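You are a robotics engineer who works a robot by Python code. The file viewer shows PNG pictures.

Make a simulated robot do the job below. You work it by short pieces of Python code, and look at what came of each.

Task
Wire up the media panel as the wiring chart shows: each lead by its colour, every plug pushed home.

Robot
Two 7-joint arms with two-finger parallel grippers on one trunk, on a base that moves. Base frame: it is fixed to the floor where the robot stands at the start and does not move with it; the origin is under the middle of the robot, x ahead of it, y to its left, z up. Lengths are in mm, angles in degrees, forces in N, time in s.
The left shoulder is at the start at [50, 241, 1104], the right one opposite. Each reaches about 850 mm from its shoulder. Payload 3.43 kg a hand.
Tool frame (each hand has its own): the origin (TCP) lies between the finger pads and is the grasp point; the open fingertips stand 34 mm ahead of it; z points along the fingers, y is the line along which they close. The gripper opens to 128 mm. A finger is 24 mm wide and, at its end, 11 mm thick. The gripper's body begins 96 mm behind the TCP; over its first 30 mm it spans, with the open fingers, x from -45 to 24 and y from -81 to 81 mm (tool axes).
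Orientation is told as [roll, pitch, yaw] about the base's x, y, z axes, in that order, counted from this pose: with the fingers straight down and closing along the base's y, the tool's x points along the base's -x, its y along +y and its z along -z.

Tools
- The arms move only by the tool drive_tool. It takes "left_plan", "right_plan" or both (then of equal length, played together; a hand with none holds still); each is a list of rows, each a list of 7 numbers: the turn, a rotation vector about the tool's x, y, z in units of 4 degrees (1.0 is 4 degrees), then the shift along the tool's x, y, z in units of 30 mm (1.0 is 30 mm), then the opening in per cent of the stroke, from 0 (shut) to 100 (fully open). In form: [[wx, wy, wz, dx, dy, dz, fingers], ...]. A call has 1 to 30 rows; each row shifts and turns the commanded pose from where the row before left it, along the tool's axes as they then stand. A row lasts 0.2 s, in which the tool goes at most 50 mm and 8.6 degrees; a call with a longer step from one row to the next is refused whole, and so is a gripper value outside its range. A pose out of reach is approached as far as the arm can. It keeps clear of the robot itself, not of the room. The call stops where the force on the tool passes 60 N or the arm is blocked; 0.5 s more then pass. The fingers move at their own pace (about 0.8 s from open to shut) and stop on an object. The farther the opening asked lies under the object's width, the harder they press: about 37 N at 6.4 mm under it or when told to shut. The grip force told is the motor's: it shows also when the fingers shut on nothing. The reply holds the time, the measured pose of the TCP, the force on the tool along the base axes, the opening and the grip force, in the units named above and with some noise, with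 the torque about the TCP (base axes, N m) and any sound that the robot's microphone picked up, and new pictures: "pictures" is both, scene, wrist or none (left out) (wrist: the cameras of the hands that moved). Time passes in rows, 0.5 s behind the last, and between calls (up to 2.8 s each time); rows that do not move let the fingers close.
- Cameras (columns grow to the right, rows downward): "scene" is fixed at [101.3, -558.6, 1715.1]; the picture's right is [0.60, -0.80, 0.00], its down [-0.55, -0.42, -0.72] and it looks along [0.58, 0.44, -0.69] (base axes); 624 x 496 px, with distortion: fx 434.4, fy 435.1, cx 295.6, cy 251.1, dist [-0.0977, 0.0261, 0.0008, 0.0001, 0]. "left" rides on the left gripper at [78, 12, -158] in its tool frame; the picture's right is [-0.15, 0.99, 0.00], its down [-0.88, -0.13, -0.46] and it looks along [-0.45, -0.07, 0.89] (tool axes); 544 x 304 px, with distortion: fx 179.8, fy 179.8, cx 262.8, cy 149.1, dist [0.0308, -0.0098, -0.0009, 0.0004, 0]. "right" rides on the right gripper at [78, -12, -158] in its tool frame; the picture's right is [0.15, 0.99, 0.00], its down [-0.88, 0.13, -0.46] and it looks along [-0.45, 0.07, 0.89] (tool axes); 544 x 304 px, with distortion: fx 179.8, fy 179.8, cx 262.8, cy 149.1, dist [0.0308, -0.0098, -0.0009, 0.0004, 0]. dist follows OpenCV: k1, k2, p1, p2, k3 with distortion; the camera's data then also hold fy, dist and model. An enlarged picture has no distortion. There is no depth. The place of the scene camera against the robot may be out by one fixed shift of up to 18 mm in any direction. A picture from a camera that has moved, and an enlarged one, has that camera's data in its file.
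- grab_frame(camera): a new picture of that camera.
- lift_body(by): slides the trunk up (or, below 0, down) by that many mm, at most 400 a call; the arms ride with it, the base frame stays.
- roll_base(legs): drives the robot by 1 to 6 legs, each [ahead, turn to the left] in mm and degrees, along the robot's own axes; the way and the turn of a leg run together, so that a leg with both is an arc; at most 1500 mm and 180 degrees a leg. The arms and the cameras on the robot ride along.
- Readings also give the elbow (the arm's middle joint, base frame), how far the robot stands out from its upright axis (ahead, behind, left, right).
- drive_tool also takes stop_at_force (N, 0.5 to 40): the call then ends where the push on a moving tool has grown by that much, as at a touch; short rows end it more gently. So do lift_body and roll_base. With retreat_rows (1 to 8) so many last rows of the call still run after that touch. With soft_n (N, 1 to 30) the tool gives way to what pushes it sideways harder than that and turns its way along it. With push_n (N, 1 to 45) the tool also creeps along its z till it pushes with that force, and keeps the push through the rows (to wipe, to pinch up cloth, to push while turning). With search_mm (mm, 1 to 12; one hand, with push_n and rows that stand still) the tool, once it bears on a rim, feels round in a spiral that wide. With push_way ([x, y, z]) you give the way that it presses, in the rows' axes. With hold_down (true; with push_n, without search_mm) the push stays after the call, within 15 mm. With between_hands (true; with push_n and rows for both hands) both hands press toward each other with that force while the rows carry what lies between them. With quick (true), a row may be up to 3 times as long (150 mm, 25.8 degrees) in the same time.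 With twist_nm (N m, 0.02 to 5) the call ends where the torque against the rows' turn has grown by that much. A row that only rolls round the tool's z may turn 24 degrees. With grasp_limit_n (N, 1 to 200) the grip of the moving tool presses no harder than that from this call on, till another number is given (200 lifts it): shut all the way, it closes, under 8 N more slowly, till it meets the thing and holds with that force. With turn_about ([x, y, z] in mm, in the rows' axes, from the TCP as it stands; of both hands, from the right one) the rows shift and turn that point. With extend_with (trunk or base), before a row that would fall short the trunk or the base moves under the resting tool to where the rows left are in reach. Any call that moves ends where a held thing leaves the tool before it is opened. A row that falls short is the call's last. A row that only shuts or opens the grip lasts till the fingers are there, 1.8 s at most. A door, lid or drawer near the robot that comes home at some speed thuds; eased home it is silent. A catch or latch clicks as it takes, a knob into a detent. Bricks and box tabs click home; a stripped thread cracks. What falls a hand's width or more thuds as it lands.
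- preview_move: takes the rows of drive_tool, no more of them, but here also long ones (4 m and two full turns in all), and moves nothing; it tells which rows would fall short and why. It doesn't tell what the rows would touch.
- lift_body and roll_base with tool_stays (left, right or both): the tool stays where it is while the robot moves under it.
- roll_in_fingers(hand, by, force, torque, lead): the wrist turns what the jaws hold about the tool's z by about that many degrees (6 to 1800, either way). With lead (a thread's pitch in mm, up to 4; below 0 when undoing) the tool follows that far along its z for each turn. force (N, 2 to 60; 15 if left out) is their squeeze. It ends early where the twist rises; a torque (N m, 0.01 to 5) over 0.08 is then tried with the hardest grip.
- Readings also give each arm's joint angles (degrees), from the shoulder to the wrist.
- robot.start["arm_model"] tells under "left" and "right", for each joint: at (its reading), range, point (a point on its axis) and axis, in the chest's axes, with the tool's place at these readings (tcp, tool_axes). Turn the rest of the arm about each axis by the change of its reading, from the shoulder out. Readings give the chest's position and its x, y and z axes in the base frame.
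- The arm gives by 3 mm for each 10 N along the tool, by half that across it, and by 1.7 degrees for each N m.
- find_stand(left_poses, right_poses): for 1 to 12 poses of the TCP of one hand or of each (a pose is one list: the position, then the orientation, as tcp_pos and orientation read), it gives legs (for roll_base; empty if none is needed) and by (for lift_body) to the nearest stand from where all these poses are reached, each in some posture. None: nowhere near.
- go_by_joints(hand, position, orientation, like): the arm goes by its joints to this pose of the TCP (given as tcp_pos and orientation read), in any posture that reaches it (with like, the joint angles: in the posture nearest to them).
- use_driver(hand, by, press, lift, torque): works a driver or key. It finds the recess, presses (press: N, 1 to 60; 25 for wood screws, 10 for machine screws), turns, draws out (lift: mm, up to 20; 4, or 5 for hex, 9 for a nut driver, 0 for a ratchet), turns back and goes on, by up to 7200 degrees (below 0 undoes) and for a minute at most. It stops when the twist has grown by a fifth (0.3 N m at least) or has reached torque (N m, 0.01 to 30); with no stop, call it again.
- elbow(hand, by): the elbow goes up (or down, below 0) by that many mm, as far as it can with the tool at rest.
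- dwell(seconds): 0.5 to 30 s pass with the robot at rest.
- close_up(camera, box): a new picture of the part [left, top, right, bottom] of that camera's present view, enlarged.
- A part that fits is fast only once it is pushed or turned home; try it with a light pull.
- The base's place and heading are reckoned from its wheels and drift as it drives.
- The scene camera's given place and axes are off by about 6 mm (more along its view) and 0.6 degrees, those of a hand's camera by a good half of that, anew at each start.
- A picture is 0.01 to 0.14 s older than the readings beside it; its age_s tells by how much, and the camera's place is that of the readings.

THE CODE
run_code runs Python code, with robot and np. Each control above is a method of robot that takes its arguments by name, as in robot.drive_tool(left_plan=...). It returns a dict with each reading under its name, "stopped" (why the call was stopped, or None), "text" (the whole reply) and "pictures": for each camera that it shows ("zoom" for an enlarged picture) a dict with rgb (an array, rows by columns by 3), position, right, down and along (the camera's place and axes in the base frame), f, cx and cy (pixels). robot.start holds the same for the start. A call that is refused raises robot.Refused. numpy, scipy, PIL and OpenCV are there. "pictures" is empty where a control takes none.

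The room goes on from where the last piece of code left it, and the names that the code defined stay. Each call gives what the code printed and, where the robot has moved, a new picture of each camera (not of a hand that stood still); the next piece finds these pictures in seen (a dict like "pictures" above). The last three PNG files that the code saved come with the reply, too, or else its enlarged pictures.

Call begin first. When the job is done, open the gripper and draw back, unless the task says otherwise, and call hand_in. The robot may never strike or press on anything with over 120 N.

Request:
begin()

```text
The code runs in /workdir/runs/start0.
t: 0.0
left_tcp_pos: [447.0, 142.0, 1000.1]
left_orientation: [0.0, 0.0, 0.1]
left_contact_force: [0.8, 0.2, -0.2]
left_ft_torque: [0.0, 0.02, 0.0]
left_gripper_width: 128.1
left_grip_force: 0.0
left_joint angles: [111.0, 34.6, -93.4, 98.2, -71.6, 96.0, -115.9]
left_elbow: [300.8, 401.2, 1199.6]
right_tcp_pos: [238.6, -446.9, 1000.6]
right_orientation: [-0.1, 0.0, 0.0]
right_contact_force: [0.1, 0.1, 0.0]
right_ft_torque: [-0.01, 0.01, 0.03]
right_gripper_width: 128.0
right_grip_force: 0.0
right_joint angles: [47.9, 122.4, -34.3, 126.7, 117.5, -91.1, 15.3]
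right_elbow: [-55.6, -509.3, 1222.3]
trunk travel left (down, up): [-275.0, 126.0]
robot x, y, heading: [3.8, -0.4, 0.0]
stands out: [492.0, 280.0, 462.0, 577.0]
chest position: [0.5, -1.4, 1102.9]
chest axes: [[1.0, 0.0, 0.0], [0.0, 1.0, 0.0], [0.0, 0.0, 1.0]]
at 0 s; pictures: scene, right, left
```

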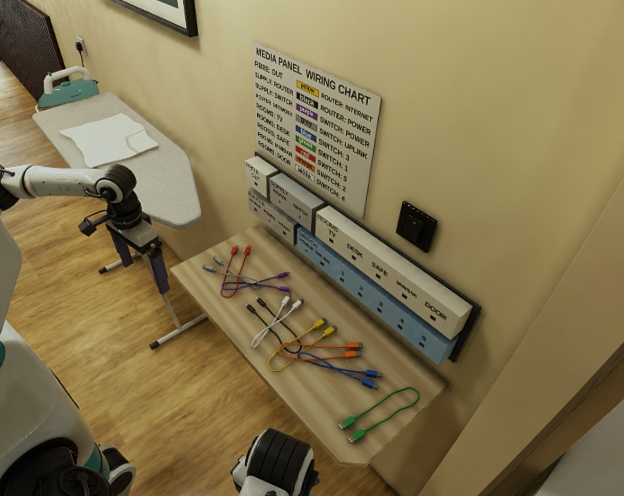

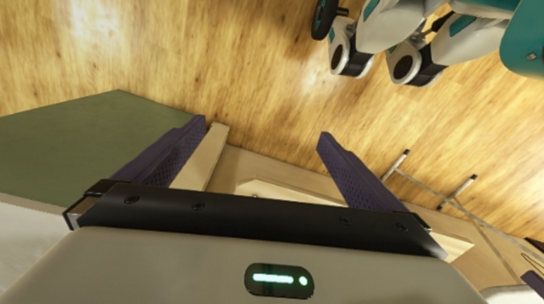

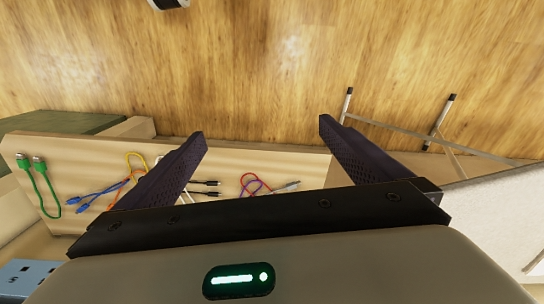

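```python
print(robot.start.keys())
for k,v in robot.start.items():
    if k not in('pictures','text'): print(k,v)
for k,p in robot.start['pictures'].items():
    print(k,{a:b for a,b in p.items() if a!='rgb'})
from PIL import Image
def zoom(cam,box,name=None):
    r=robot.close_up(camera=cam,box=box)
    p=r['pictures']['zoom']
    if name: Image.fromarray(p['rgb']).save(name)
    return p
z1=zoom('scene',[240,35,390,225],'a.png')
z2=zoom('scene',[235,145,485,375],'b.png')
z3=zoom('scene',[180,230,440,460],'c.png')
print({a:b for a,b in z1.items() if a!='rgb'}, z1['rgb'].shape)
```

```text
dict_keys(['stopped', 'text', 't', 'left_tcp_pos', 'left_orientation', 'left_contact_force', 'left_ft_torque', 'left_gripper_width', 'left_grip_force', 'left_joint angles', 'left_elbow', 'right_tcp_pos', 'right_orientation', 'right_contact_force', 'right_ft_torque', 'right_gripper_width', 'right_grip_force', 'right_joint angles', 'right_elbow', 'trunk travel left (down, up)', 'robot x, y, heading', 'stands out', 'chest position', 'chest axes', 'pictures', 'arm_model'])
stopped None
t 0.0
left_tcp_pos [447.0, 142.0, 1000.1]
left_orientation [0.0, 0.0, 0.1]
left_contact_force [0.8, 0.2, -0.2]
left_ft_torque [0.0, 0.02, 0.0]
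left_gripper_width 128.1
left_grip_force 0.0
left_joint angles [111.0, 34.6, -93.4, 98.2, -71.6, 96.0, -115.9]
left_elbow [300.8, 401.2, 1199.6]
right_tcp_pos [238.6, -446.9, 1000.6]
right_orientation [-0.1, 0.0, 0.0]
right_contact_force [0.1, 0.1, 0.0]
right_ft_torque [-0.01, 0.01, 0.03]
right_gripper_width 128.0
right_grip_force 0.0
right_joint angles [47.9, 122.4, -34.3, 126.7, 117.5, -91.1, 15.3]
right_elbow [-55.6, -509.3, 1222.3]
trunk travel left (down, up) [-275.0, 126.0]
robot x, y, heading [3.8, -0.4, 0.0]
stands out [492.0, 280.0, 462.0, 577.0]
chest position [0.5, -1.4, 1102.9]
chest axes [[1.0, 0.0, 0.0], [0.0, 1.0, 0.0], [0.0, 0.0, 1.0]]
arm_model {'left': {'at': [111.01, 34.63, -93.36, 98.16, -71.65, 96.02, -115.94], 'range': [[-66.0, 170.0], [-23.0, 147.0], [-147.0, 147.0], [2.0, 144.0], [-164.0, 164.0], [-115.0, 115.0], [-172.0, 172.0]], 'point': [[50.0, 176.8, 0.0], [50.0, 241.2, 0.0], [121.4, 294.0, 27.4], [299.1, 400.9, 94.4], [357.8, 324.0, 110.8], [446.7, 141.7, 132.3], [446.7, 141.6, 77.3]], 'axis': [[0.0, -1.0, 0.0], [-0.3586, 0.0, 0.9335], [-0.7681, -0.5683, -0.2951], [0.3268, 0.0483, -0.9438], [-0.4359, 0.8938, -0.1053], [0.8988, 0.4384, 0.0], [-0.0002, 0.0003, 1.0]], 'slides': [False, False, False, False, False, False, False], 'tcp': [446.7, 141.6, -103.7], 'tool_axes': [[-1.0, -0.001, -0.0002], [-0.001, 1.0, -0.0003], [0.0002, -0.0003, -1.0]]}, 'right': {'at': [47.87, 122.41, -34.33, 126.75, 117.55, -91.12, 15.25], 'range': [[-66.0, 170.0], [-23.0, 147.0], [-147.0, 147.0], [2.0, 144.0], [-164.0, 164.0], [-115.0, 115.0], [-172.0, 172.0]], 'point': [[50.0, -176.7, 0.0], [50.0, -241.1, 0.0], [13.0, -319.7, 33.4], [-55.1, -508.9, 117.3], [42.0, -500.8, 128.5], [238.8, -447.2, 132.5], [238.8, -447.2, 77.5]], 'axis': [[0.0, -1.0, 0.0], [-0.6708, 0.0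, -0.7416], [-0.3975, -0.8443, 0.3595], [-0.1387, 0.4426, 0.886], [0.9646, 0.2629, 0.0196], [0.263, -0.9648, 0.001], [0.0003, -0.001, -1.0]], 'slides': [False, False, False, False, False, False, False], 'tcp': [238.9, -447.4, -103.5], 'tool_axes': [[-1.0, 0.0001, -0.0003], [0.0001, 1.0, -0.001], [0.0003, -0.001, -1.0]]}}
scene {'position': array([ 101.3, -558.6, 1715.1]), 'right': array([ 0.6039, -0.7971,  0.    ]), 'down': array([-0.5507, -0.4172, -0.7229]), 'along': array([ 0.5762,  0.4366, -0.6909]), 'f': 434.4, 'cx': 295.6, 'cy': 251.1, 'fy': 435.1, 'dist': array([-0.0977,  0.0261,  0.0008,  0.0001,  0.    ]), 'model': 'radial', 'age_s': 0.043}
right {'position': array([ 161.8, -458.7, 1157.9]), 'right': array([-1.460e-01,  9.892e-01, -7.000e-04]), 'down': array([0.8805, 0.1303, 0.4559]), 'along': array([ 0.4511,  0.0659, -0.8901]), 'f': 179.8, 'cx': 262.8, 'cy': 149.1, 'fy': 179.8, 'dist': array([ 0.0308, -0.0098, -0.0009,  0.0004,  0.    ]), 'model': 'radial', 'age_s': 0.041}
left {'position': array([ 368.2,  152.7, 1157.8]), 'right': array([ 0.1459,  0.9893, -0.0011]), 'down': array([ 0.8807, -0.1294,  0.4558]), 'along': array([ 0.4507, -0.0675, -0.8901]), 'f': 179.8, 'cx': 262.8, 'cy': 149.1, 'fy': 179.8, 'dist': array([ 0.0308, -0.0098, -0.0009,  0.0004,  0.    ]), 'model': 'radial', 'age_s': 0.051}
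{'position': array([ 101.3, -558.6, 1715.1]), 'right': array([ 0.6039, -0.7971,  0.    ]), 'down': array([-0.5507, -0.4172, -0.7229]), 'along': array([ 0.5762,  0.4366, -0.6909]), 'f': 1099.3, 'cx': 261.1, 'cy': 562.5, 'age_s': 0.043} (497, 624, 3)
at 0 s; pictures: a.png, b.png, c.png
```

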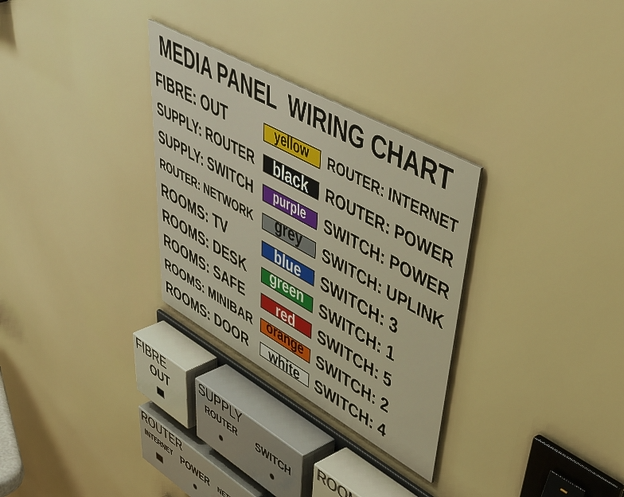

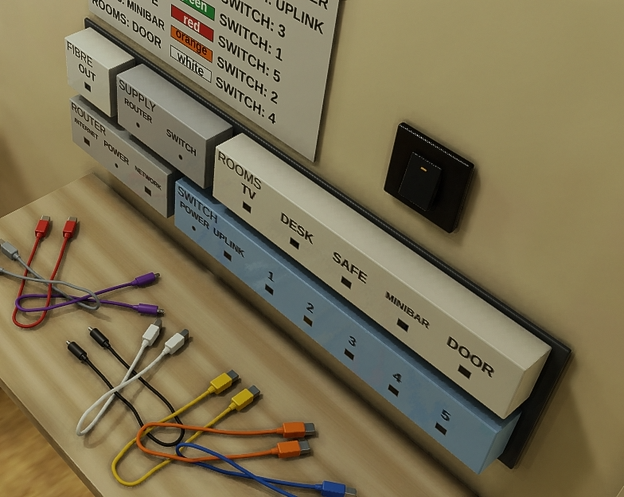

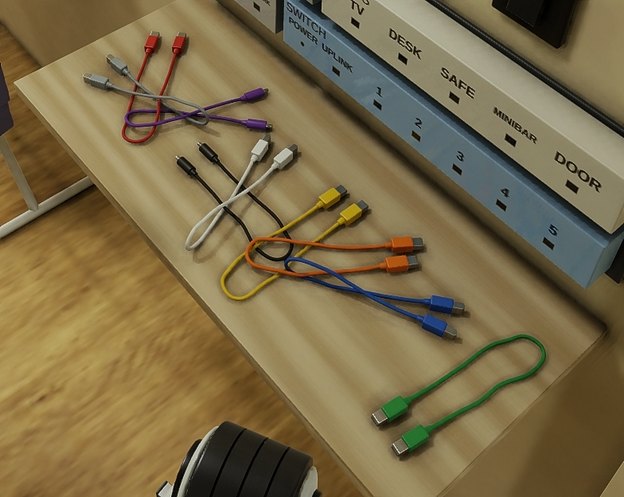

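```python
z1=zoom('scene',[195,238,300,318],'a.png')
z2=zoom('scene',[240,285,345,365],'b.png')
z3=zoom('scene',[310,330,425,450],'c.png')
```

```text
at 0 s; pictures: a.png, b.png, c.png
```

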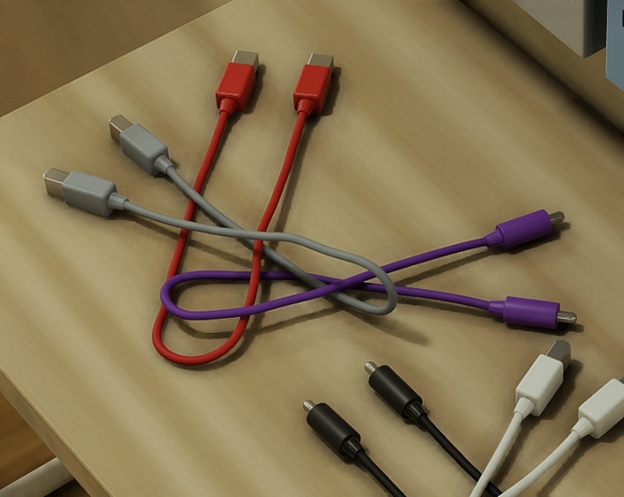

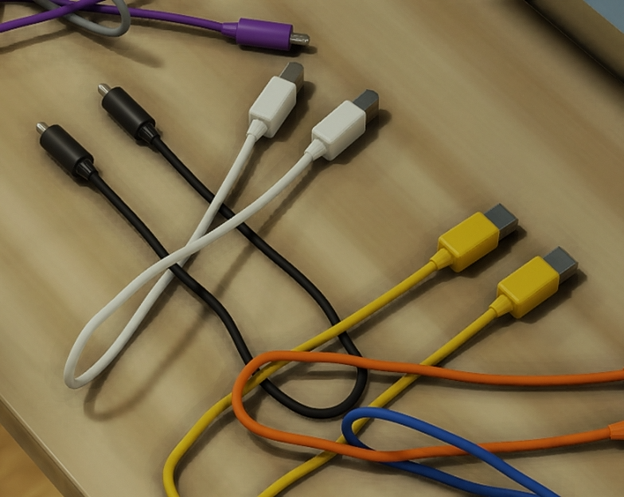

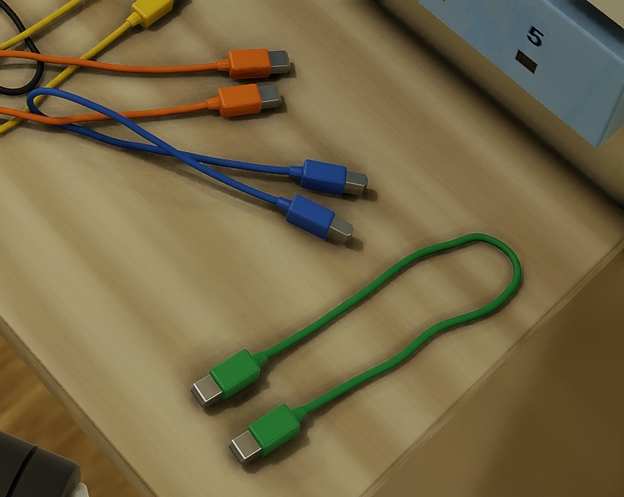

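```python
z1=zoom('scene',[240,155,340,260],'a.png')
z2=zoom('scene',[310,220,410,320],'b.png')
z3=zoom('scene',[380,270,480,370],'c.png')
```

```text
at 0 s; pictures: a.png, b.png, c.png
```

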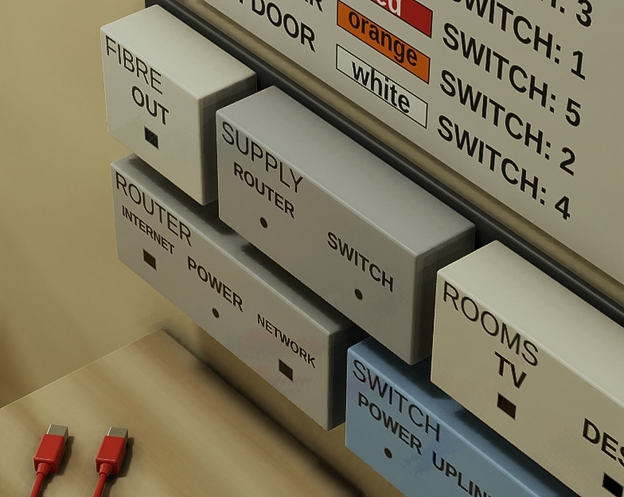

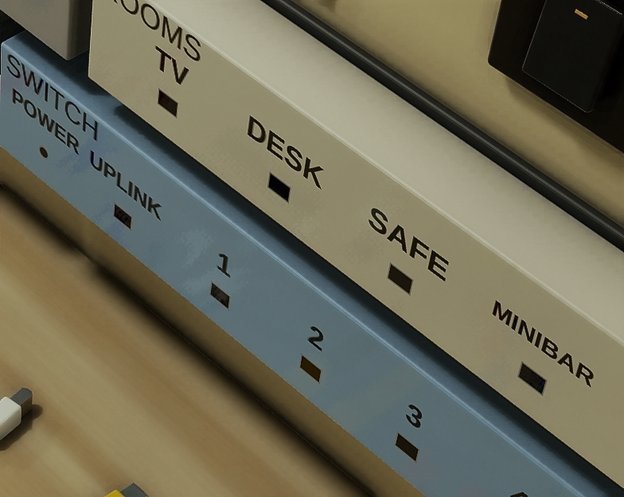

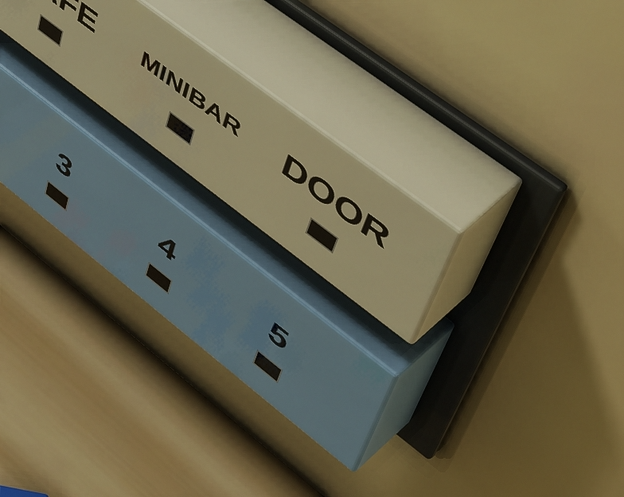

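```python
import cv2, time
from scipy.spatial.transform import Rotation as Rot
from PIL import ImageDraw
np.set_printoptions(precision=2,suppress=True,linewidth=150)
R0=np.diag([-1.,1,-1])
def ori2R(o): return Rot.from_euler('xyz',o,degrees=True).as_matrix()@R0
def R2ori(R): return Rot.from_matrix(R@R0.T).as_euler('xyz',degrees=True)
def camR(p):
    M=np.array([p['right'],p['down'],p['along']],float).T
    u,s,vt=np.linalg.svd(M); return u@vt
def Kmat(p): return np.array([[p['f'],0,p['cx']],[0,p.get('fy',p['f']),p['cy']],[0,0,1.]])
def ray(p,uv):
    d=np.array(p['dist'],float) if 'dist' in p else np.zeros(5)
    n=cv2.undistortPointsIter(np.array([[uv]],float),Kmat(p),d,None,None,(3,50,1e-9))[0,0]
    v=camR(p)@np.array([n[0],n[1],1]); return np.array(p['position'],float),v/np.linalg.norm(v)
def proj(p,X):
    X=np.atleast_2d(np.array(X,float)); c=(X-p['position'])@camR(p)
    d=np.array(p['dist'],float) if 'dist' in p else np.zeros(5)
    return cv2.projectPoints(c,np.zeros(3),np.zeros(3),Kmat(p),d)[0][:,0]
def tri(obs):
    A=np.zeros((3,3));b=np.zeros(3);rs=[ray(p,uv) for p,uv in obs]
    for o,v in rs:
        M=np.eye(3)-np.outer(v,v);A+=M;b+=M@o
    X=np.linalg.solve(A,b)
    return X,[round(float(np.linalg.norm(np.cross(X-o,v))),2) for o,v in rs]
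def onplane(p,uv,n,d):
    o,v=ray(p,uv);n=np.array(n,float);return o+v*(d-o@n)/(v@n)
def onz(p,uv,z): return onplane(p,uv,[0,0,1],z)
S0=robot.start['pictures']['scene'];L0=robot.start['pictures']['left']
print(tri([(S0,(348,423)),(L0,(39,165))]))
print(tri([(S0,(358,436)),(L0,(23,163))]))
print(tri([(S0,(234,251)),(L0,(213,183))]))
print(tri([(S0,(252,309)),(L0,(213,183))]))
print(tri([(S0,(170,269)),(L0,(333,152))]))
zl=zoom('left',[0,110,140,304],'a.png')
zl2=zoom('left',[180,130,340,220],'b.png')
```

```text
(array([ 512.37, -396.8 ,  791.69]), [6.44, 6.44])
(array([ 501.41, -430.11,  791.3 ]), [7.23, 7.23])
(array([591.54,  38.13, 935.18]), [51.89, 51.89])
(array([626.55, -14.15, 789.1 ]), [4.77, 4.77])
(array([591.43, 287.51, 779.38]), [0.27, 0.27])
at 0 s; pictures: a.png, b.png
```

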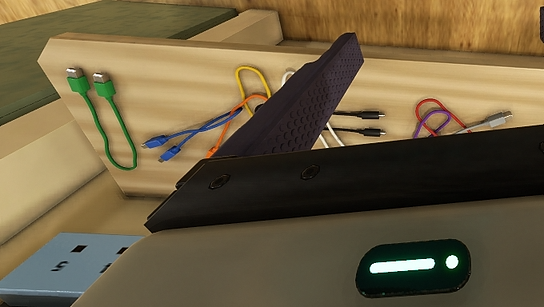

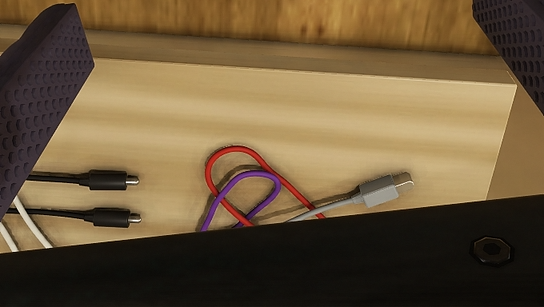

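```python
for n,uv in dict(fl=(170,269),bl=(262,222),br=(447,384),fr=(367,464),fr2=(338,461)).items(): print(n,onz(S0,uv,780))
for n,uv in dict(red1=(234,251),red2=(247,251),grey1=(208,269),grey2=(218,262),pur1=(284,275),pur2=(285,290),bk1=(252,309),bk2=(262,303),wh1=(286,301),wh2=(297,304),ye1=(318,324),ye2=(328,331),or1=(352,346),or2=(350,354),bl1=(370,373),bl2=(367,383),gr1=(348,423),gr2=(358,436)).items(): print(n,onz(S0,uv,786))
```

```text
fl [590.8  286.79 780.  ]
bl [925.55 207.31 780.  ]
br [ 733.57 -534.93  780.  ]
fr [ 458.03 -475.92  780.  ]
fr2 [ 427.04 -423.56  780.  ]
red1 [761.13 181.13 786.  ]
red2 [785.55 148.88 786.  ]
grey1 [657.16 190.05 786.  ]
grey2 [696.41 186.91 786.  ]
pur1 [775.05  -5.5  786.  ]
pur2 [731.13 -43.72 786.  ]
bk1 [622.88 -14.44 786.  ]
bk2 [655.47 -22.51 786.  ]
wh1 [701.12 -70.8  786.  ]
wh2 [ 710.99 -101.48  786.  ]
ye1 [ 690.24 -186.56  786.  ]
ye2 [ 687.48 -220.32  786.  ]
or1 [ 685.66 -295.04  786.  ]
or2 [ 662.51 -303.63  786.  ]
bl1 [ 645.93 -371.12  786.  ]
bl2 [ 618.4  -379.09  786.  ]
gr1 [ 507.84 -396.17  786.  ]
gr2 [ 495.81 -429.61  786.  ]
at 0 s; pictures: none, as the robot has not moved
```

```python
ST={}
def upd(r):
    for k,v in r.items():
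        if k not in('pictures','text'): ST[k]=v
    return r
upd(robot.start)
def pose(h): return np.array(ST[h+'_tcp_pos'],float),ori2R(ST[h+'_orientation'])
def show(h=None):
    for a in ([h] if h else ['left','right']):
        print(a,ST[a+'_tcp_pos'],ST[a+'_orientation'],'F',ST[a+'_contact_force'],'w',ST[a+'_gripper_width'],'g',ST[a+'_grip_force'],'q',ST[a+'_joint angles'])
    if ST.get('stopped'): print('STOPPED:',ST['stopped'])
r=upd(robot.roll_base(legs=[[150,0],[0,-14.4]]))
print(r['text'])
```

```text
t: 2.4
left_tcp_pos: [617.3, 28.5, 1000.5]
left_orientation: [0.0, 0.1, -14.1]
left_contact_force: [-0.1, -1.2, -0.3]
left_ft_torque: [0.0, -0.03, 0.03]
left_gripper_width: 128.1
left_grip_force: 0.1
left_joint angles: [111.0, 34.6, -93.3, 98.1, -71.6, 96.1, -116.0]
left_elbow: [539.1, 313.6, 1197.4]
right_tcp_pos: [272.4, -493.3, 1000.6]
right_orientation: [-0.1, 0.0, -13.9]
right_contact_force: [0.6, -0.3, 0.3]
right_ft_torque: [0.01, -0.02, 0.01]
right_gripper_width: 128.0
right_grip_force: 0.0
right_joint angles: [47.9, 122.5, -34.4, 126.8, 117.6, -91.1, 15.2]
right_elbow: [-26.7, -480.8, 1220.7]
trunk travel left (down, up): [-275.0, 126.0]
robot x, y, heading: [147.0, 0.4, -13.8]
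stands out: [493.0, 280.0, 462.0, 576.0]
chest position: [149.3, -1.6, 1103.1]
chest axes: [[0.9702, -0.2422, -0.0002], [0.2422, 0.9702, -0.0002], [0.0002, 0.0001, 1.0]]
at 2 s; pictures: scene, right, left
```

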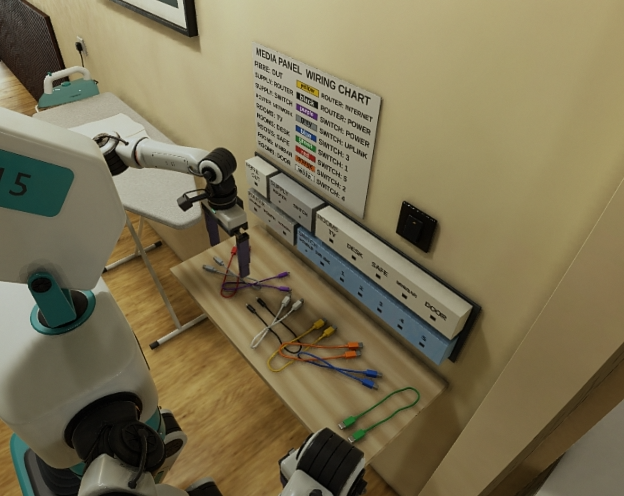

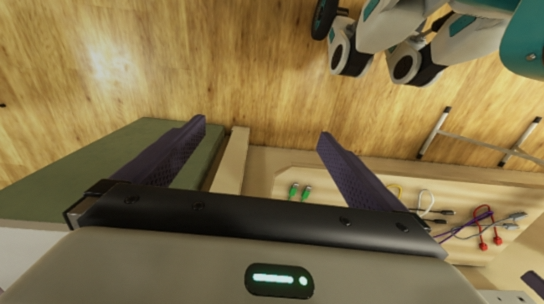

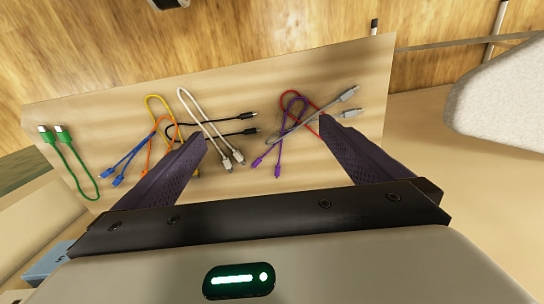

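```python
AM=robot.start['arm_model']
def _rot(a,t):
    K=np.array([[0,-a[2],a[1]],[a[2],0,-a[0]],[-a[1],a[0],0]]);return np.eye(3)+np.sin(t)*K+(1-np.cos(t))*K@K
MOD={}
for h in AM:
    m=AM[h];ax=np.array(m['axis']);ax/=np.linalg.norm(ax,axis=1)[:,None]
    MOD[h]=dict(at=np.array(m['at']),rng=np.array(m['range']),pt=np.array(m['point']),ax=ax,tcp=np.array(m['tcp']),R=np.array(m['tool_axes']).T)
def chest(): return np.array(ST['chest position']),np.array(ST['chest axes']).T
def fk(h,q,ch=None):
    m=MOD[h];c,C=ch or chest();R=C.copy();t=c.copy();P=[];A=[]
    for i in range(7):
        p=R@m['pt'][i]+t;a=R@m['ax'][i];P.append(p);A.append(a)
        Q=_rot(a,np.radians(q[i]-m['at'][i]));R=Q@R;t=Q@(t-p)+p
    return R@m['tcp']+t,R@m['R'],np.array(P),np.array(A)
for h in ['left','right']:
    p,R,P,A=fk(h,ST[h+'_joint angles']);print(p,R2ori(R),P[3],pose(h)[0])
print(chest())
def ik(h,p,R,q0,it=80,center=0.05,ch=None):
    m=MOD[h];q=np.array(q0,float);lo,hi=m['rng'].T;mid=(lo+hi)/2;hw=(hi-lo)/2
    for k in range(it):
        pp,RR,P,A=fk(h,q,ch)
        e=np.r_[(p-pp)/300,Rot.from_matrix(R@RR.T).as_rotvec()]
        J=np.vstack([np.cross(A,pp-P).T/300,A.T])
        Ji=J.T@np.linalg.inv(J@J.T+1e-4*np.eye(6))
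        dq=Ji@e
        if k<it-8:
            x=(q-mid)/hw; dq+=(np.eye(7)-Ji@J)@(-center*8*x**5)
        n=np.abs(dq).max()
        if n>0.3:dq*=0.3/n
        q=np.clip(q+np.degrees(dq),lo,hi)
    pp,RR,P,A=fk(h,q,ch)
    err=np.linalg.norm(p-pp)+np.degrees(Rot.from_matrix(R@RR.T).magnitude())
    return q,err,np.minimum(q-lo,hi-q).min(),P
PSI=-14.2
def Wm(): return Rot.from_euler('z',PSI,degrees=True).as_matrix()
def toW(p): return np.array(p,float)@Wm()
def frW(p): return np.array(p,float)@Wm().T
def Rg(yaw,t,mode='B',roll=0):
    # yaw in wall frame = heading of the plug; t = lean of the fingers toward that heading; B: camera over the plug's nose
    R=Rot.from_euler('z',yaw+PSI,degrees=True).as_matrix()@Rot.from_euler('x',roll,degrees=True).as_matrix()@Rot.from_euler('y',-t,degrees=True).as_matrix()@R0
    return R@np.diag([-1.,-1,1]) if mode=='B' else R
rng=np.random.default_rng(0)
def iks(h,p,R,n=12,ch=None):
    m=MOD[h];out=[]
    for i in range(n):
        q0=np.array([70,60,-60,90,0,0,0.])+rng.uniform(-1,1,7)*np.array([40,30,50,20,150,90,150])
        q,err,mar,P=ik(h,p,R,q0,ch=ch)
        if err<1 and not any(np.abs(q-o[0]).max()<15 for o in out): out.append((q,mar,toW(P[3])))
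    return sorted(out,key=lambda o:-o[1])
print(toW(chest()[0]))
for h,v in [('left',380),('left',100),('right',100),('right',-280)]:
    for mode in 'AB':
        for o in iks(h,frW([740,v,940]),Rg(0,38,mode),8)[:2]: print(h,v,mode,o[0].round(),round(o[1]),o[2].round())
```

```text
[616.84  27.51 999.61] [ -0.03   0.05 -14.01] [ 536.65  314.76 1197.37] [ 617.3   28.5 1000.5]
[ 272.24 -493.36  999.54] [ -0.05   0.04 -14.02] [ -27.69 -481.66 1220.72] [ 272.4 -493.3 1000.6]
(array([ 149.3,   -1.6, 1103.1]), array([[ 0.97,  0.24,  0.  ],
       [-0.24,  0.97,  0.  ],
       [-0.  , -0.  ,  1.  ]]))
[ 145.13   35.07 1103.1 ]
left 380 A [  94.   64.  -91.  102. -113.   63. -137.] 35 [ 345.  548. 1113.]
left 380 B [  87.   64.  -82.  102. -115.   66.   42.] 42 [ 346.  547. 1098.]
left 380 B [  89.   64.  -85.  102.   66.  -65. -138.] 34 [ 346.  547. 1103.]
left 100 A [ 104.   22. -103.   96. -116.   71.  -99.] 44 [ 481.  375. 1169.]
left 100 A [ 94.  23. -90.  96.  57. -80.  76.] 35 [ 486.  380. 1122.]
left 100 B [ 102.   22. -101.   96. -117.   73.   80.] 42 [ 482.  377. 1161.]
right 100 A [ 95.   0. -92.  77.  58. -81.  80.] 23 [ 505. -187. 1127.]
right 100 B [ 97.   0. -94.  77.  60. -79. -99.] 23 [ 504. -186. 1138.]
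right 100 B [ 103.   -1. -102.   77. -113.   74.   84.] 22 [ 499. -182. 1167.]
right -280 A [ 81.  61. -75. 104.  61. -71.  45.] 40 [ 363. -467. 1083.]
right -280 B [  88.   62.  -83.  104. -117.   68.   47.] 40 [ 362. -468. 1099.]
right -280 B [  90.   62.  -86.  104.   64.  -67. -132.] 40 [ 362. -469. 1104.]
at 2 s; pictures: none, as the robot has not moved
```

```python
GR={'left':100.,'right':100.}
def rows_to(p0,R0_,p1,R1,g,step=35,astep=7,n=None):
    rv=Rot.from_matrix(R0_.T@R1).as_rotvec();d=np.linalg.norm(p1-p0)
    if n is None: n=max(1,int(np.ceil(max(d/step,np.degrees(np.linalg.norm(rv))/astep))))
    rows=[];R=R0_.copy();dR=Rot.from_rotvec(rv/n).as_matrix()
    for i in range(n):
        s=R.T@((p1-p0)/n)
        rows.append([*(np.degrees(rv/n)/4),*(s/30),g]);R=R@dR
    return [[float(x) for x in r] for r in rows]
def drive(h,rows,**kw):
    r=None
    for i in range(0,len(rows),30):
        r=upd(robot.drive_tool(**{h+'_plan':rows[i:i+30]},**kw))
        if r['stopped']: print('STOP',r['stopped']);break
    for l in r['text'].split('\n'):
        if 'sound' in l.lower() or 'short' in l.lower() or 'click' in l.lower(): print('  >>',l)
    return r
def mv(h,pw=None,R=None,g=None,step=35,astep=7,**kw):
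    p0,Ra=pose(h)
    if g is not None: GR[h]=g
    p1=p0 if pw is None else frW(pw)
    R1=Ra if R is None else R
    r=drive(h,rows_to(p0,Ra,p1,R1,GR[h],step,astep),**kw)
    p,Rn=pose(h);e=np.linalg.norm(p-p1);a=np.degrees(Rot.from_matrix(Rn.T@R1).magnitude())
    if (e>3 or a>1.5) and not r['stopped']: print('  !! off target by',round(e,1),'mm',round(a,1),'deg',ST[h+'_joint angles'])
    return r
def pw(h): return toW(pose(h)[0])
def grab(cam):
    r=robot.grab_frame(camera=cam);upd(r);p=r['pictures'][cam]
    if cam!='scene': p['tool']=pose(cam);p['cam']=cam
    return p
def zoom(cam,box,name=None):
    r=robot.close_up(camera=cam,box=[float(x) for x in box]);upd(r)
    p=r['pictures']['zoom']
    if cam!='scene': p['tool']=pose(cam);p['cam']=cam
    if name: Image.fromarray(p['rgb']).save(name)
    return p
mv('left',[570,200,1010],Rg(90,0,'A'))
mv('left',[570,230,1010],Rg(0,10,'B'))
show('left')
mv('left',[600,250,960],Rg(0,30,'B'))
show('left')
r=robot.grab_frame(camera='left');print(r.keys(),r['text'])
```

```text
left [607.6, 81.4, 1010.3] [0.3, 9.9, 166.0] F [0.4, -0.3, -0.3] w 128.1 g 0.1 q [130.3, 46.0, -111.5, 114.5, -70.6, 82.5, 63.3]
left [642.1, 95.4, 958.4] [-0.1, 30.2, 165.6] F [0.2, -0.6, 0.7] w 128.1 g 0.0 q [127.8, 54.0, -119.4, 130.2, -102.0, 69.3, 76.9]
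dict_keys(['stopped', 'text', 'taken', 'pictures']) taken
at 9 s; pictures: scene, left
```

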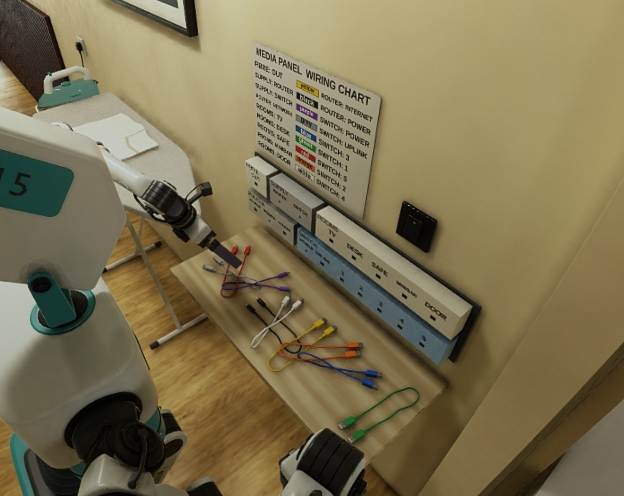

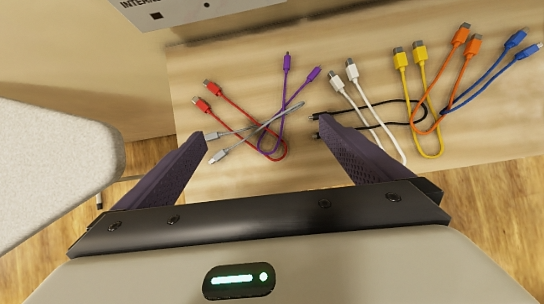

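```python
L1=grab('left');S1=grab('scene')
X,e=tri([(L1,(157,16)),(S1,(252,207))]);print(toW(X),e)
za=zoom('left',[180,40,340,180],'a.png')
zb=zoom('left',[300,30,440,150],'b.png')
zc=zoom('left',[430,10,544,110],'c.png')
```

```text
[769.42 354.47 931.31] [4.63, 4.63]
at 9 s; pictures: a.png, b.png, c.png
```

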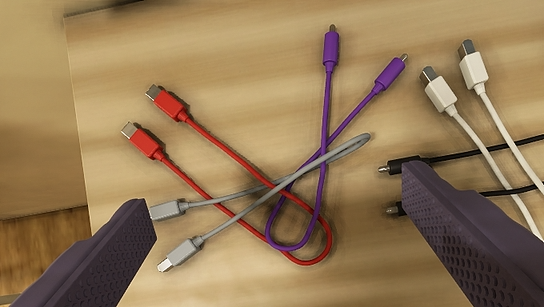

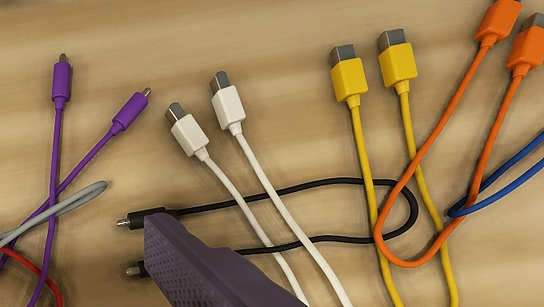

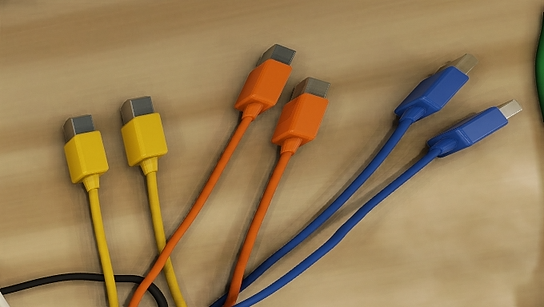

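```python
VIEWS=[]
mv('left',[665,290,990],Rg(0,65,'B'))
show('left')
V=grab('left');VIEWS.append(V)
Image.fromarray(V['rgb']).resize((1088,608),Image.LANCZOS).save('a.png')
```

```text
left [716.8, 117.9, 990.4] [0.6, 65.0, 166.1] F [0.3, 0.2, 0.2] w 128.1 g 0.0 q [115.8, 66.5, -122.0, 137.6, -157.2, 64.5, 93.0]
at 11 s; pictures: scene, left, a.png
```

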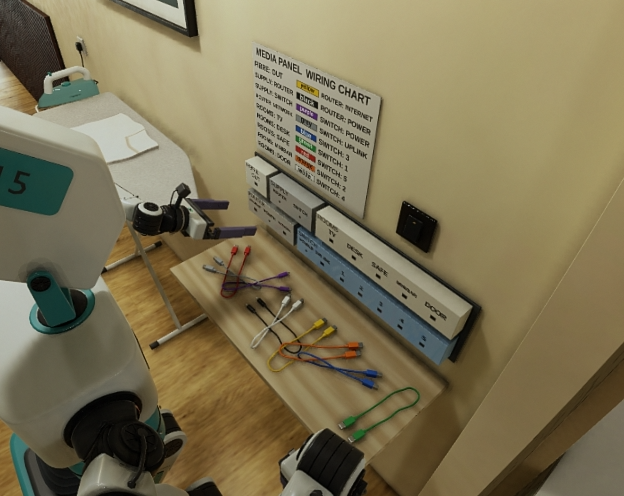

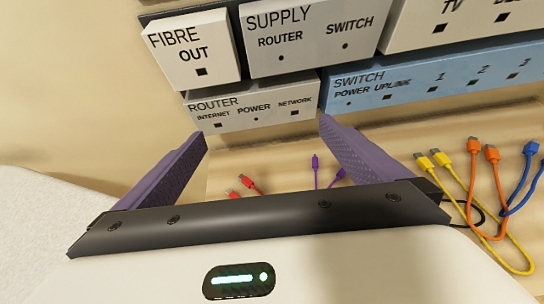

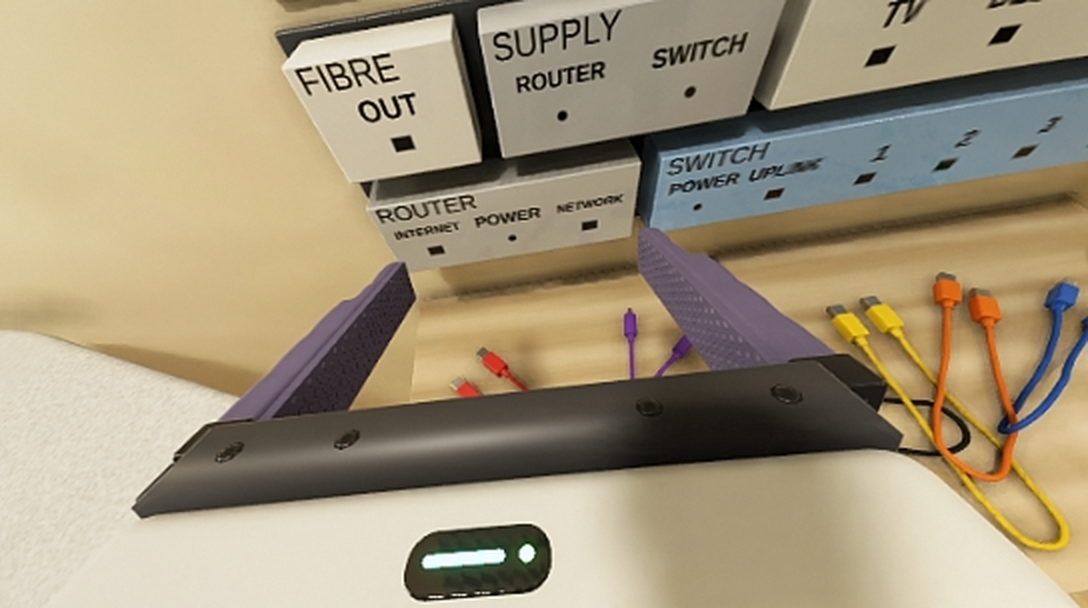

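```python
za=zoom('left',[175,55,235,90],'a.png')
zb=zoom('left',[240,95,320,140],'b.png')
zc=zoom('left',[410,5,490,50],'c.png')
print({a:b for a,b in za.items() if a!='rgb'})
```

```text
{'position': array([ 605.2,  134.6, 1128. ]), 'right': array([-0.31, -0.94, -0.13]), 'down': array([-0.73,  0.32, -0.6 ]), 'along': array([ 0.61, -0.09, -0.79]), 'f': 1588.0, 'cx': 778.0, 'cy': 823.5, 'age_s': 0.027, 'tool': (array([716.8, 117.9, 990.4]), array([[ 0.41, -0.25,  0.88],
       [-0.1 , -0.97, -0.23],
       [ 0.91,  0.  , -0.42]])), 'cam': 'left'}
at 11 s; pictures: a.png, b.png, c.png
```

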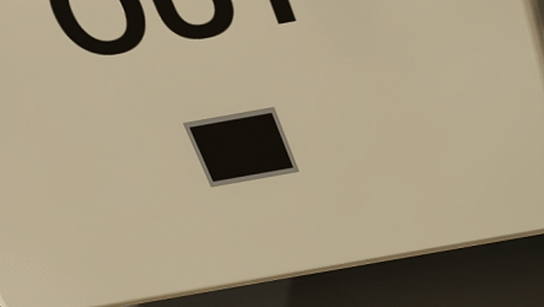

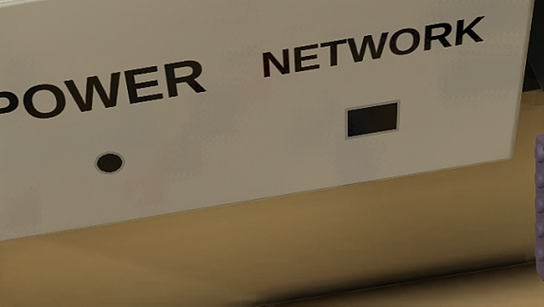

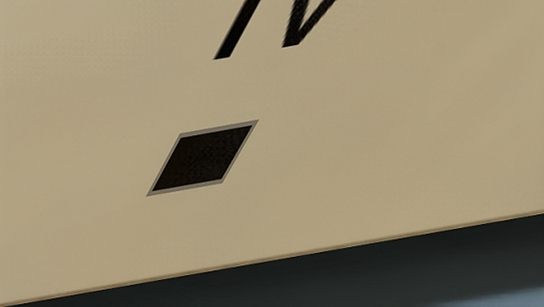

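```python
from scipy import ndimage as ndi
U0=770.
def onU(p,uv,u): return toW(onplane(p,uv,Wm()[:,0],u))
px=dict(OUT=(201,72),SR=(281,57.5),SS=(345,46),TV=(440,28),DESK=(502,18),INT=(218,125),RP=(256,119),NET=(295,112.5),SP=(349,103.5),UP=(387,97),S1=(432.5,89),S2=(472.5,82),S3=(512,76))
SK={k:onU(V,uv,U0) for k,uv in px.items()}
for k in SK: print(k,SK[k])
px2=dict(TV=(332,241),DESK=(353,257),SAFE=(377,276),MINI=(406,297),DOOR=(433,317),S1=(342,278),S2=(360,292),S3=(380,309),S4=(402,327),S5=(425,345),OUT=(256,184),INT=(255,207))
for k,uv in px2.items(): print('scene',k,onU(S1,uv,U0))
def blob(z,c,dbg=False):
    g=z['rgb'].astype(float).mean(2);g=ndi.gaussian_filter(g,1)
    bg=np.percentile(g,65);lo=np.percentile(g,0.5)
    m=g<lo+0.45*(bg-lo)
    m=ndi.binary_fill_holes(ndi.binary_opening(m,iterations=3))
    lab,n=ndi.label(m);best=None
    for i in range(1,n+1):
        ys,xs=np.nonzero(lab==i)
        if xs.min()==0 or ys.min()==0 or xs.max()==m.shape[1]-1 or ys.max()==m.shape[0]-1: continue
        hull=cv2.contourArea(cv2.convexHull(np.c_[xs,ys].astype(np.int32)))
        if len(xs)<150 or len(xs)<0.93*hull: continue
        d=np.hypot(xs.mean()-c[0],ys.mean()-c[1])
        if best is None or d<best[0]: best=(d,xs.mean(),ys.mean(),xs,ys)
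    return best
OBS=[]
def see_sockets(cam,keys=None,half=14,tol=8):
    V=grab(cam);H,Wd=V['rgb'].shape[:2];out={}
    for k in (keys or SK):
        X=frW(SK[k]);c=(X-V['position'])@camR(V)
        if c[2]<50 or np.hypot(c[0],c[1])/c[2]>1.5: continue
        u,v=proj(V,X)[0]
        if not(half+8<u<Wd-half-8 and half<v<H-half): continue
        z=zoom(cam,[u-half-8,v-half,u+half+8,v+half])
        b=blob(z,proj(z,X)[0])
        if b is None: continue
        Xh=onU(z,b[1:3],SK[k][0])
        if np.linalg.norm(Xh-SK[k])>tol: continue
        # size on the face
        hull=cv2.convexHull(np.c_[b[3],b[4]].astype(np.int32))[:,0]
        Hh=np.array([onU(z,q,SK[k][0]) for q in hull.astype(float)])
        size=np.ptp(Hh[:,1:],axis=0)
        zz={a:c for a,c in z.items() if a!='rgb'}
        OBS.append(dict(k=k,cam=cam,p=zz,uv=b[1:3],size=size,view=ST['t']))
        out[k]=(Xh.round(1),size.round(1))
    return out
t0=time.time()
for k,v in see_sockets('left').items(): print(k,v)
print(time.time()-t0)
```

```text
OUT [ 770.    355.31 1019.7 ]
SR [ 770.    256.51 1021.52]
SS [ 770.    182.54 1022.07]
TV [ 770.     81.13 1023.61]
DESK [ 770.     16.68 1023.61]
INT [770.   364.1  929.94]
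RP [770.   301.13 931.23]
NET [770.   238.64 933.  ]
SP [770.   156.51 935.03]
UP [770.   101.92 936.58]
S1 [770.    39.85 938.73]
S2 [770.   -12.63 940.6 ]
S3 [770.   -65.03 941.02]
scene TV [ 770.     15.78 1031.09]
scene DESK [ 770.    -54.4  1032.57]
scene SAFE [ 770.   -128.7  1032.28]
scene MINI [ 770.   -209.88 1037.19]
scene DOOR [ 770.   -279.22 1040.36]
scene S1 [770.   -28.14 941.18]
scene S2 [770.   -89.55 944.79]
scene S3 [ 770.   -154.05  944.18]
scene S4 [ 770.   -219.98  945.64]
scene S5 [ 770.   -283.69  949.4 ]
scene OUT [ 770.    327.28 1022.18]
scene INT [770.   341.94 933.01]
OUT (array([ 770. ,  354.6, 1019.9]), array([11.9,  8.4]))
SR (array([ 770. ,  256.5, 1021.2]), array([5.8, 5.8]))
SS (array([ 770. ,  182.6, 1022.1]), array([5.8, 5.7]))
TV (array([ 770. ,   81.2, 1023.5]), array([11.,  8.]))
DESK (array([ 770. ,   17. , 1024.4]), array([10.8,  7.9]))
INT (array([770. , 364.1, 929.7]), array([11.9,  8.4]))
RP (array([770. , 301. , 931.3]), array([5.9, 5.8]))
NET (array([770. , 239.1, 933.1]), array([11.4,  8.3]))
SP (array([770. , 157. , 935.3]), array([5.7, 5.7]))
UP (array([770. , 102. , 936.8]), array([10.9,  8.1]))
S1 (array([770. ,  39.8, 938.5]), array([10.8,  8. ]))
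S2 (array([770. , -13. , 939.9]), array([10.6,  7.8]))
S3 (array([770. , -65.2, 941.3]), array([10.3,  7.8]))
10.928272247314453
at 11 s; pictures: 042_zoom.png, 043_zoom.png, 044_zoom.png
```

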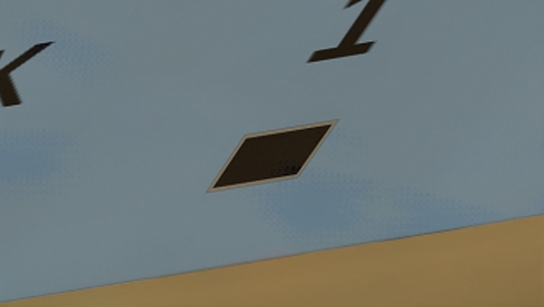

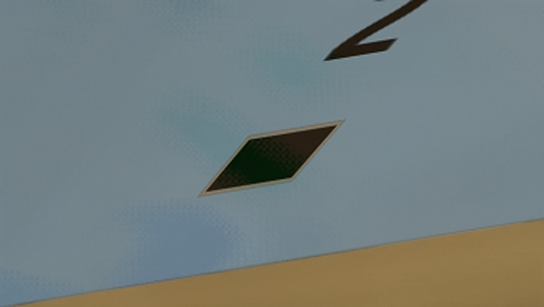

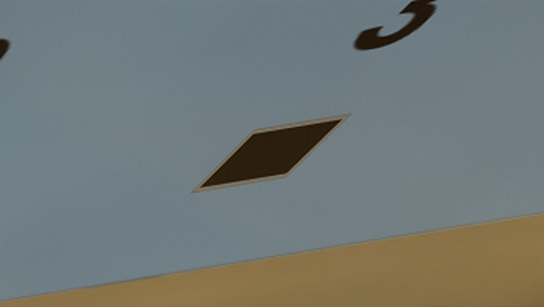

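```python
mv('left',[680,120,1000],Rg(0,58,'B'))
show('left')
V=grab('left')
for k,v in see_sockets('left',tol=25).items(): print(k,v)
for k in SK:
    o=[(a['p'],a['uv']) for a in OBS if a['k']==k]
    if len(o)>1:
        X,e=tri(o);print(k,toW(X),e)
Image.fromarray(V['rgb']).resize((1088,608),Image.LANCZOS).save('a.png')
```

```text
left [689.4, -52.3, 999.3] [-0.4, 57.8, 165.8] F [0.2, -1.0, 0.1] w 128.1 g 0.0 q [113.7, 27.7, -109.3, 122.5, -135.2, 80.3, 104.2]
at 12 s; pictures: scene, left, a.png
```

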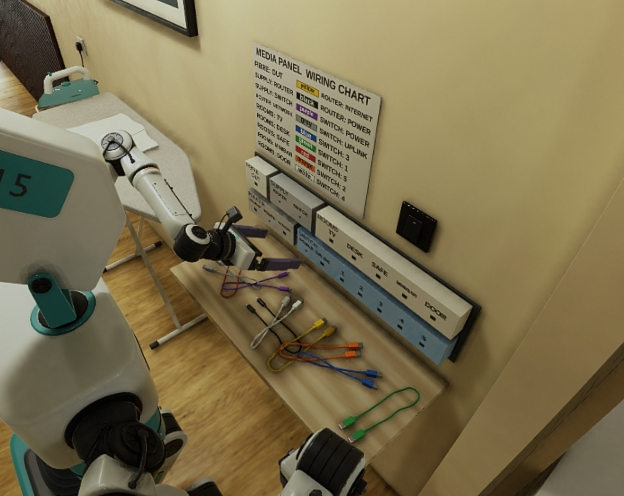

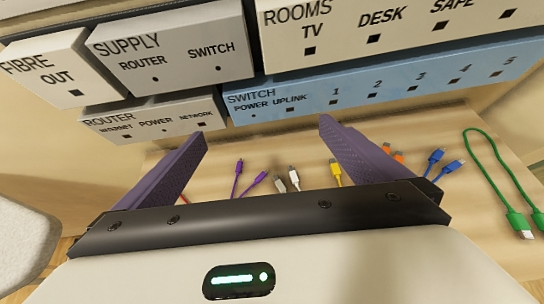

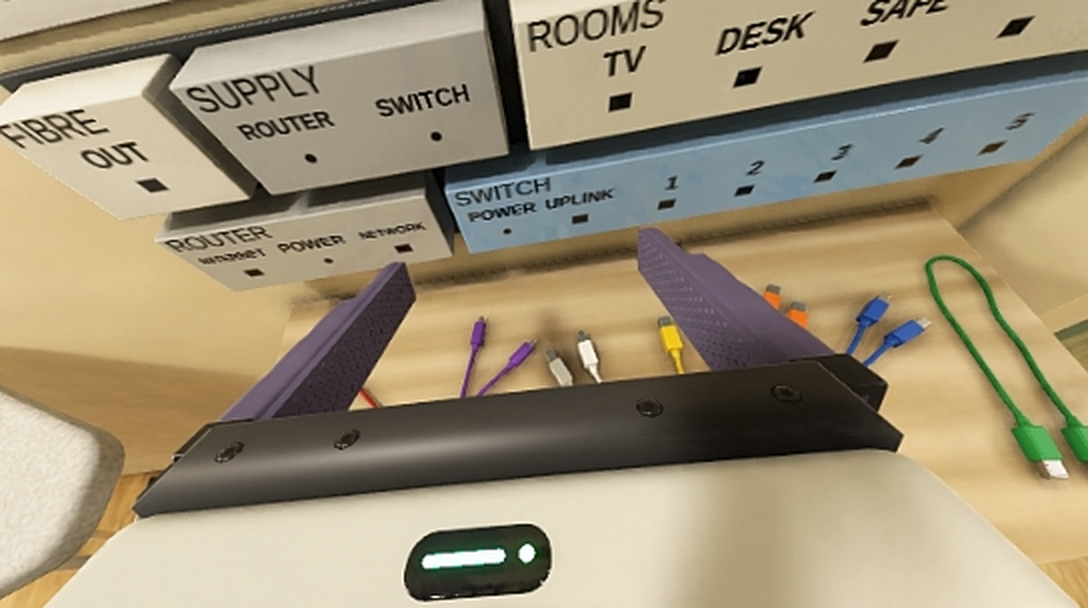

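```python
px3=dict(OUT=(76,92.5),SR=(155,79),SS=(218,68),TV=(310,51),DESK=(374,38.5),INT=(127,136),RP=(164,130),NET=(202,124),SP=(253.5,115.5),UP=(290,109),S1=(333,102),S2=(372,95),S3=(412.5,88))
for k in px3:
    X,e=tri([(VIEWS[0],px[k]),(V,px3[k])]);print(k,toW(X),e)
    SK[k]=toW(X)
```

```text
OUT [ 800.36  366.06 1005.69] [1.08, 1.08]
SR [ 801.86  253.41 1006.8 ] [0.88, 0.88]
SS [ 804.37  167.66 1006.4 ] [1.07, 1.07]
TV [ 807.44   47.57 1006.54] [0.93, 0.93]
DESK [ 811.05  -31.86 1005.2 ] [1.32, 1.32]
INT [799.14 375.52 904.83] [1.18, 1.18]
RP [800.58 304.46 905.29] [1.42, 1.42]
NET [802.36 233.02 905.46] [1.24, 1.24]
SP [804.33 137.9  906.17] [1.35, 1.35]
UP [807.76  72.25 905.14] [1.53, 1.53]
S1 [808.99  -2.12 905.97] [1.06, 1.06]
S2 [811.83 -67.72 905.63] [1.01, 1.01]
S3 [ 815.17 -134.91  903.59] [1.29, 1.29]
at 12 s; pictures: none, as the robot has not moved
```

```python
SKb={k:frW(v) for k,v in SK.items()}
PSI=-12.4
SK={k:toW(v) for k,v in SKb.items()}
U0=np.mean([v[0] for v in SK.values()]);print(U0)
for k,uv in dict(SAFE=(440,25.5),MINI=(507,13),S4=(454,80.5),S5=(495,74)).items(): SK[k]=onU(V,uv,U0)
SK['DOOR']=SK['MINI']+(SK['MINI']-SK['SAFE'])
for k in SK: print(k,SK[k])
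print(list(see_sockets('left')))
for p,yaw,t in [([700,40,960],-10,55),([720,140,960],25,45),([730,300,950],0,40),([720,330,960],-25,50),([740,200,1010],0,38)]:
    mv('left',p,Rg(yaw,t,'B'));robot.dwell(seconds=0.5);upd(robot.dwell(seconds=0.5))
    print(ST['left_joint angles'],list(see_sockets('left')))
Image.fromarray(grab('left')['rgb']).save('a.png')
```

```text
809.5495415832704
OUT [ 811.46  340.74 1005.69]
SR [ 809.43  228.1  1006.8 ]
SS [ 809.24  142.31 1006.4 ]
TV [ 808.53   22.18 1006.54]
DESK [ 809.65  -57.32 1005.2 ]
INT [810.54 350.24 904.83]
RP [809.75 279.16 905.29]
NET [809.28 207.7  905.46]
SP [808.27 112.57 906.17]
UP [809.63  46.84 905.14]
S1 [808.52 -27.53 905.97]
S2 [809.3  -93.18 905.63]
S3 [ 810.53 -160.45  903.59]
SAFE [ 809.55 -133.5  1006.87]
MINI [ 809.55 -210.44 1007.28]
S4 [ 809.55 -222.41  907.15]
S5 [ 809.55 -286.82  905.87]
DOOR [ 809.55 -287.37 1007.7 ]
['OUT', 'SR', 'SS', 'TV', 'DESK', 'INT', 'RP', 'NET', 'SP', 'UP', 'S1', 'S2', 'S3', 'SAFE', 'S4', 'S5']
  !! off target by 4.0 mm 0.1 deg [108.4, 22.1, -110.4, 114.8, -137.7, 71.1, 100.0]
[108.4, 22.1, -110.4, 114.8, -137.7, 71.0, 100.0] ['SR', 'SS', 'TV', 'INT', 'RP', 'NET', 'SP', 'UP', 'S1', 'S2', 'S3', 'S4', 'S5']
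[107.8, 20.4, -107.0, 101.5, -118.9, 89.7, 109.2] ['SR', 'SS', 'TV', 'INT', 'RP', 'NET', 'SP', 'UP', 'S1', 'S2']
  !! off target by 3.5 mm 0.2 deg [111.3, 58.8, -111.3, 110.5, -115.5, 60.6, 61.7]
[111.3, 58.6, -111.3, 110.5, -115.7, 60.8, 62.1] ['OUT', 'INT', 'RP', 'NET', 'SP', 'UP']
[109.2, 76.2, -110.7, 111.0, -99.4, 37.9, 17.0] ['OUT', 'INT', 'RP', 'NET', 'SP', 'UP']
[117.8, 40.4, -108.0, 103.4, -104.8, 69.2, 68.5] ['OUT', 'SR', 'SS', 'TV', 'DESK', 'INT', 'RP', 'NET', 'SP', 'UP', 'S1', 'S2', 'S3']
at 24 s; pictures: scene, left, a.png
```

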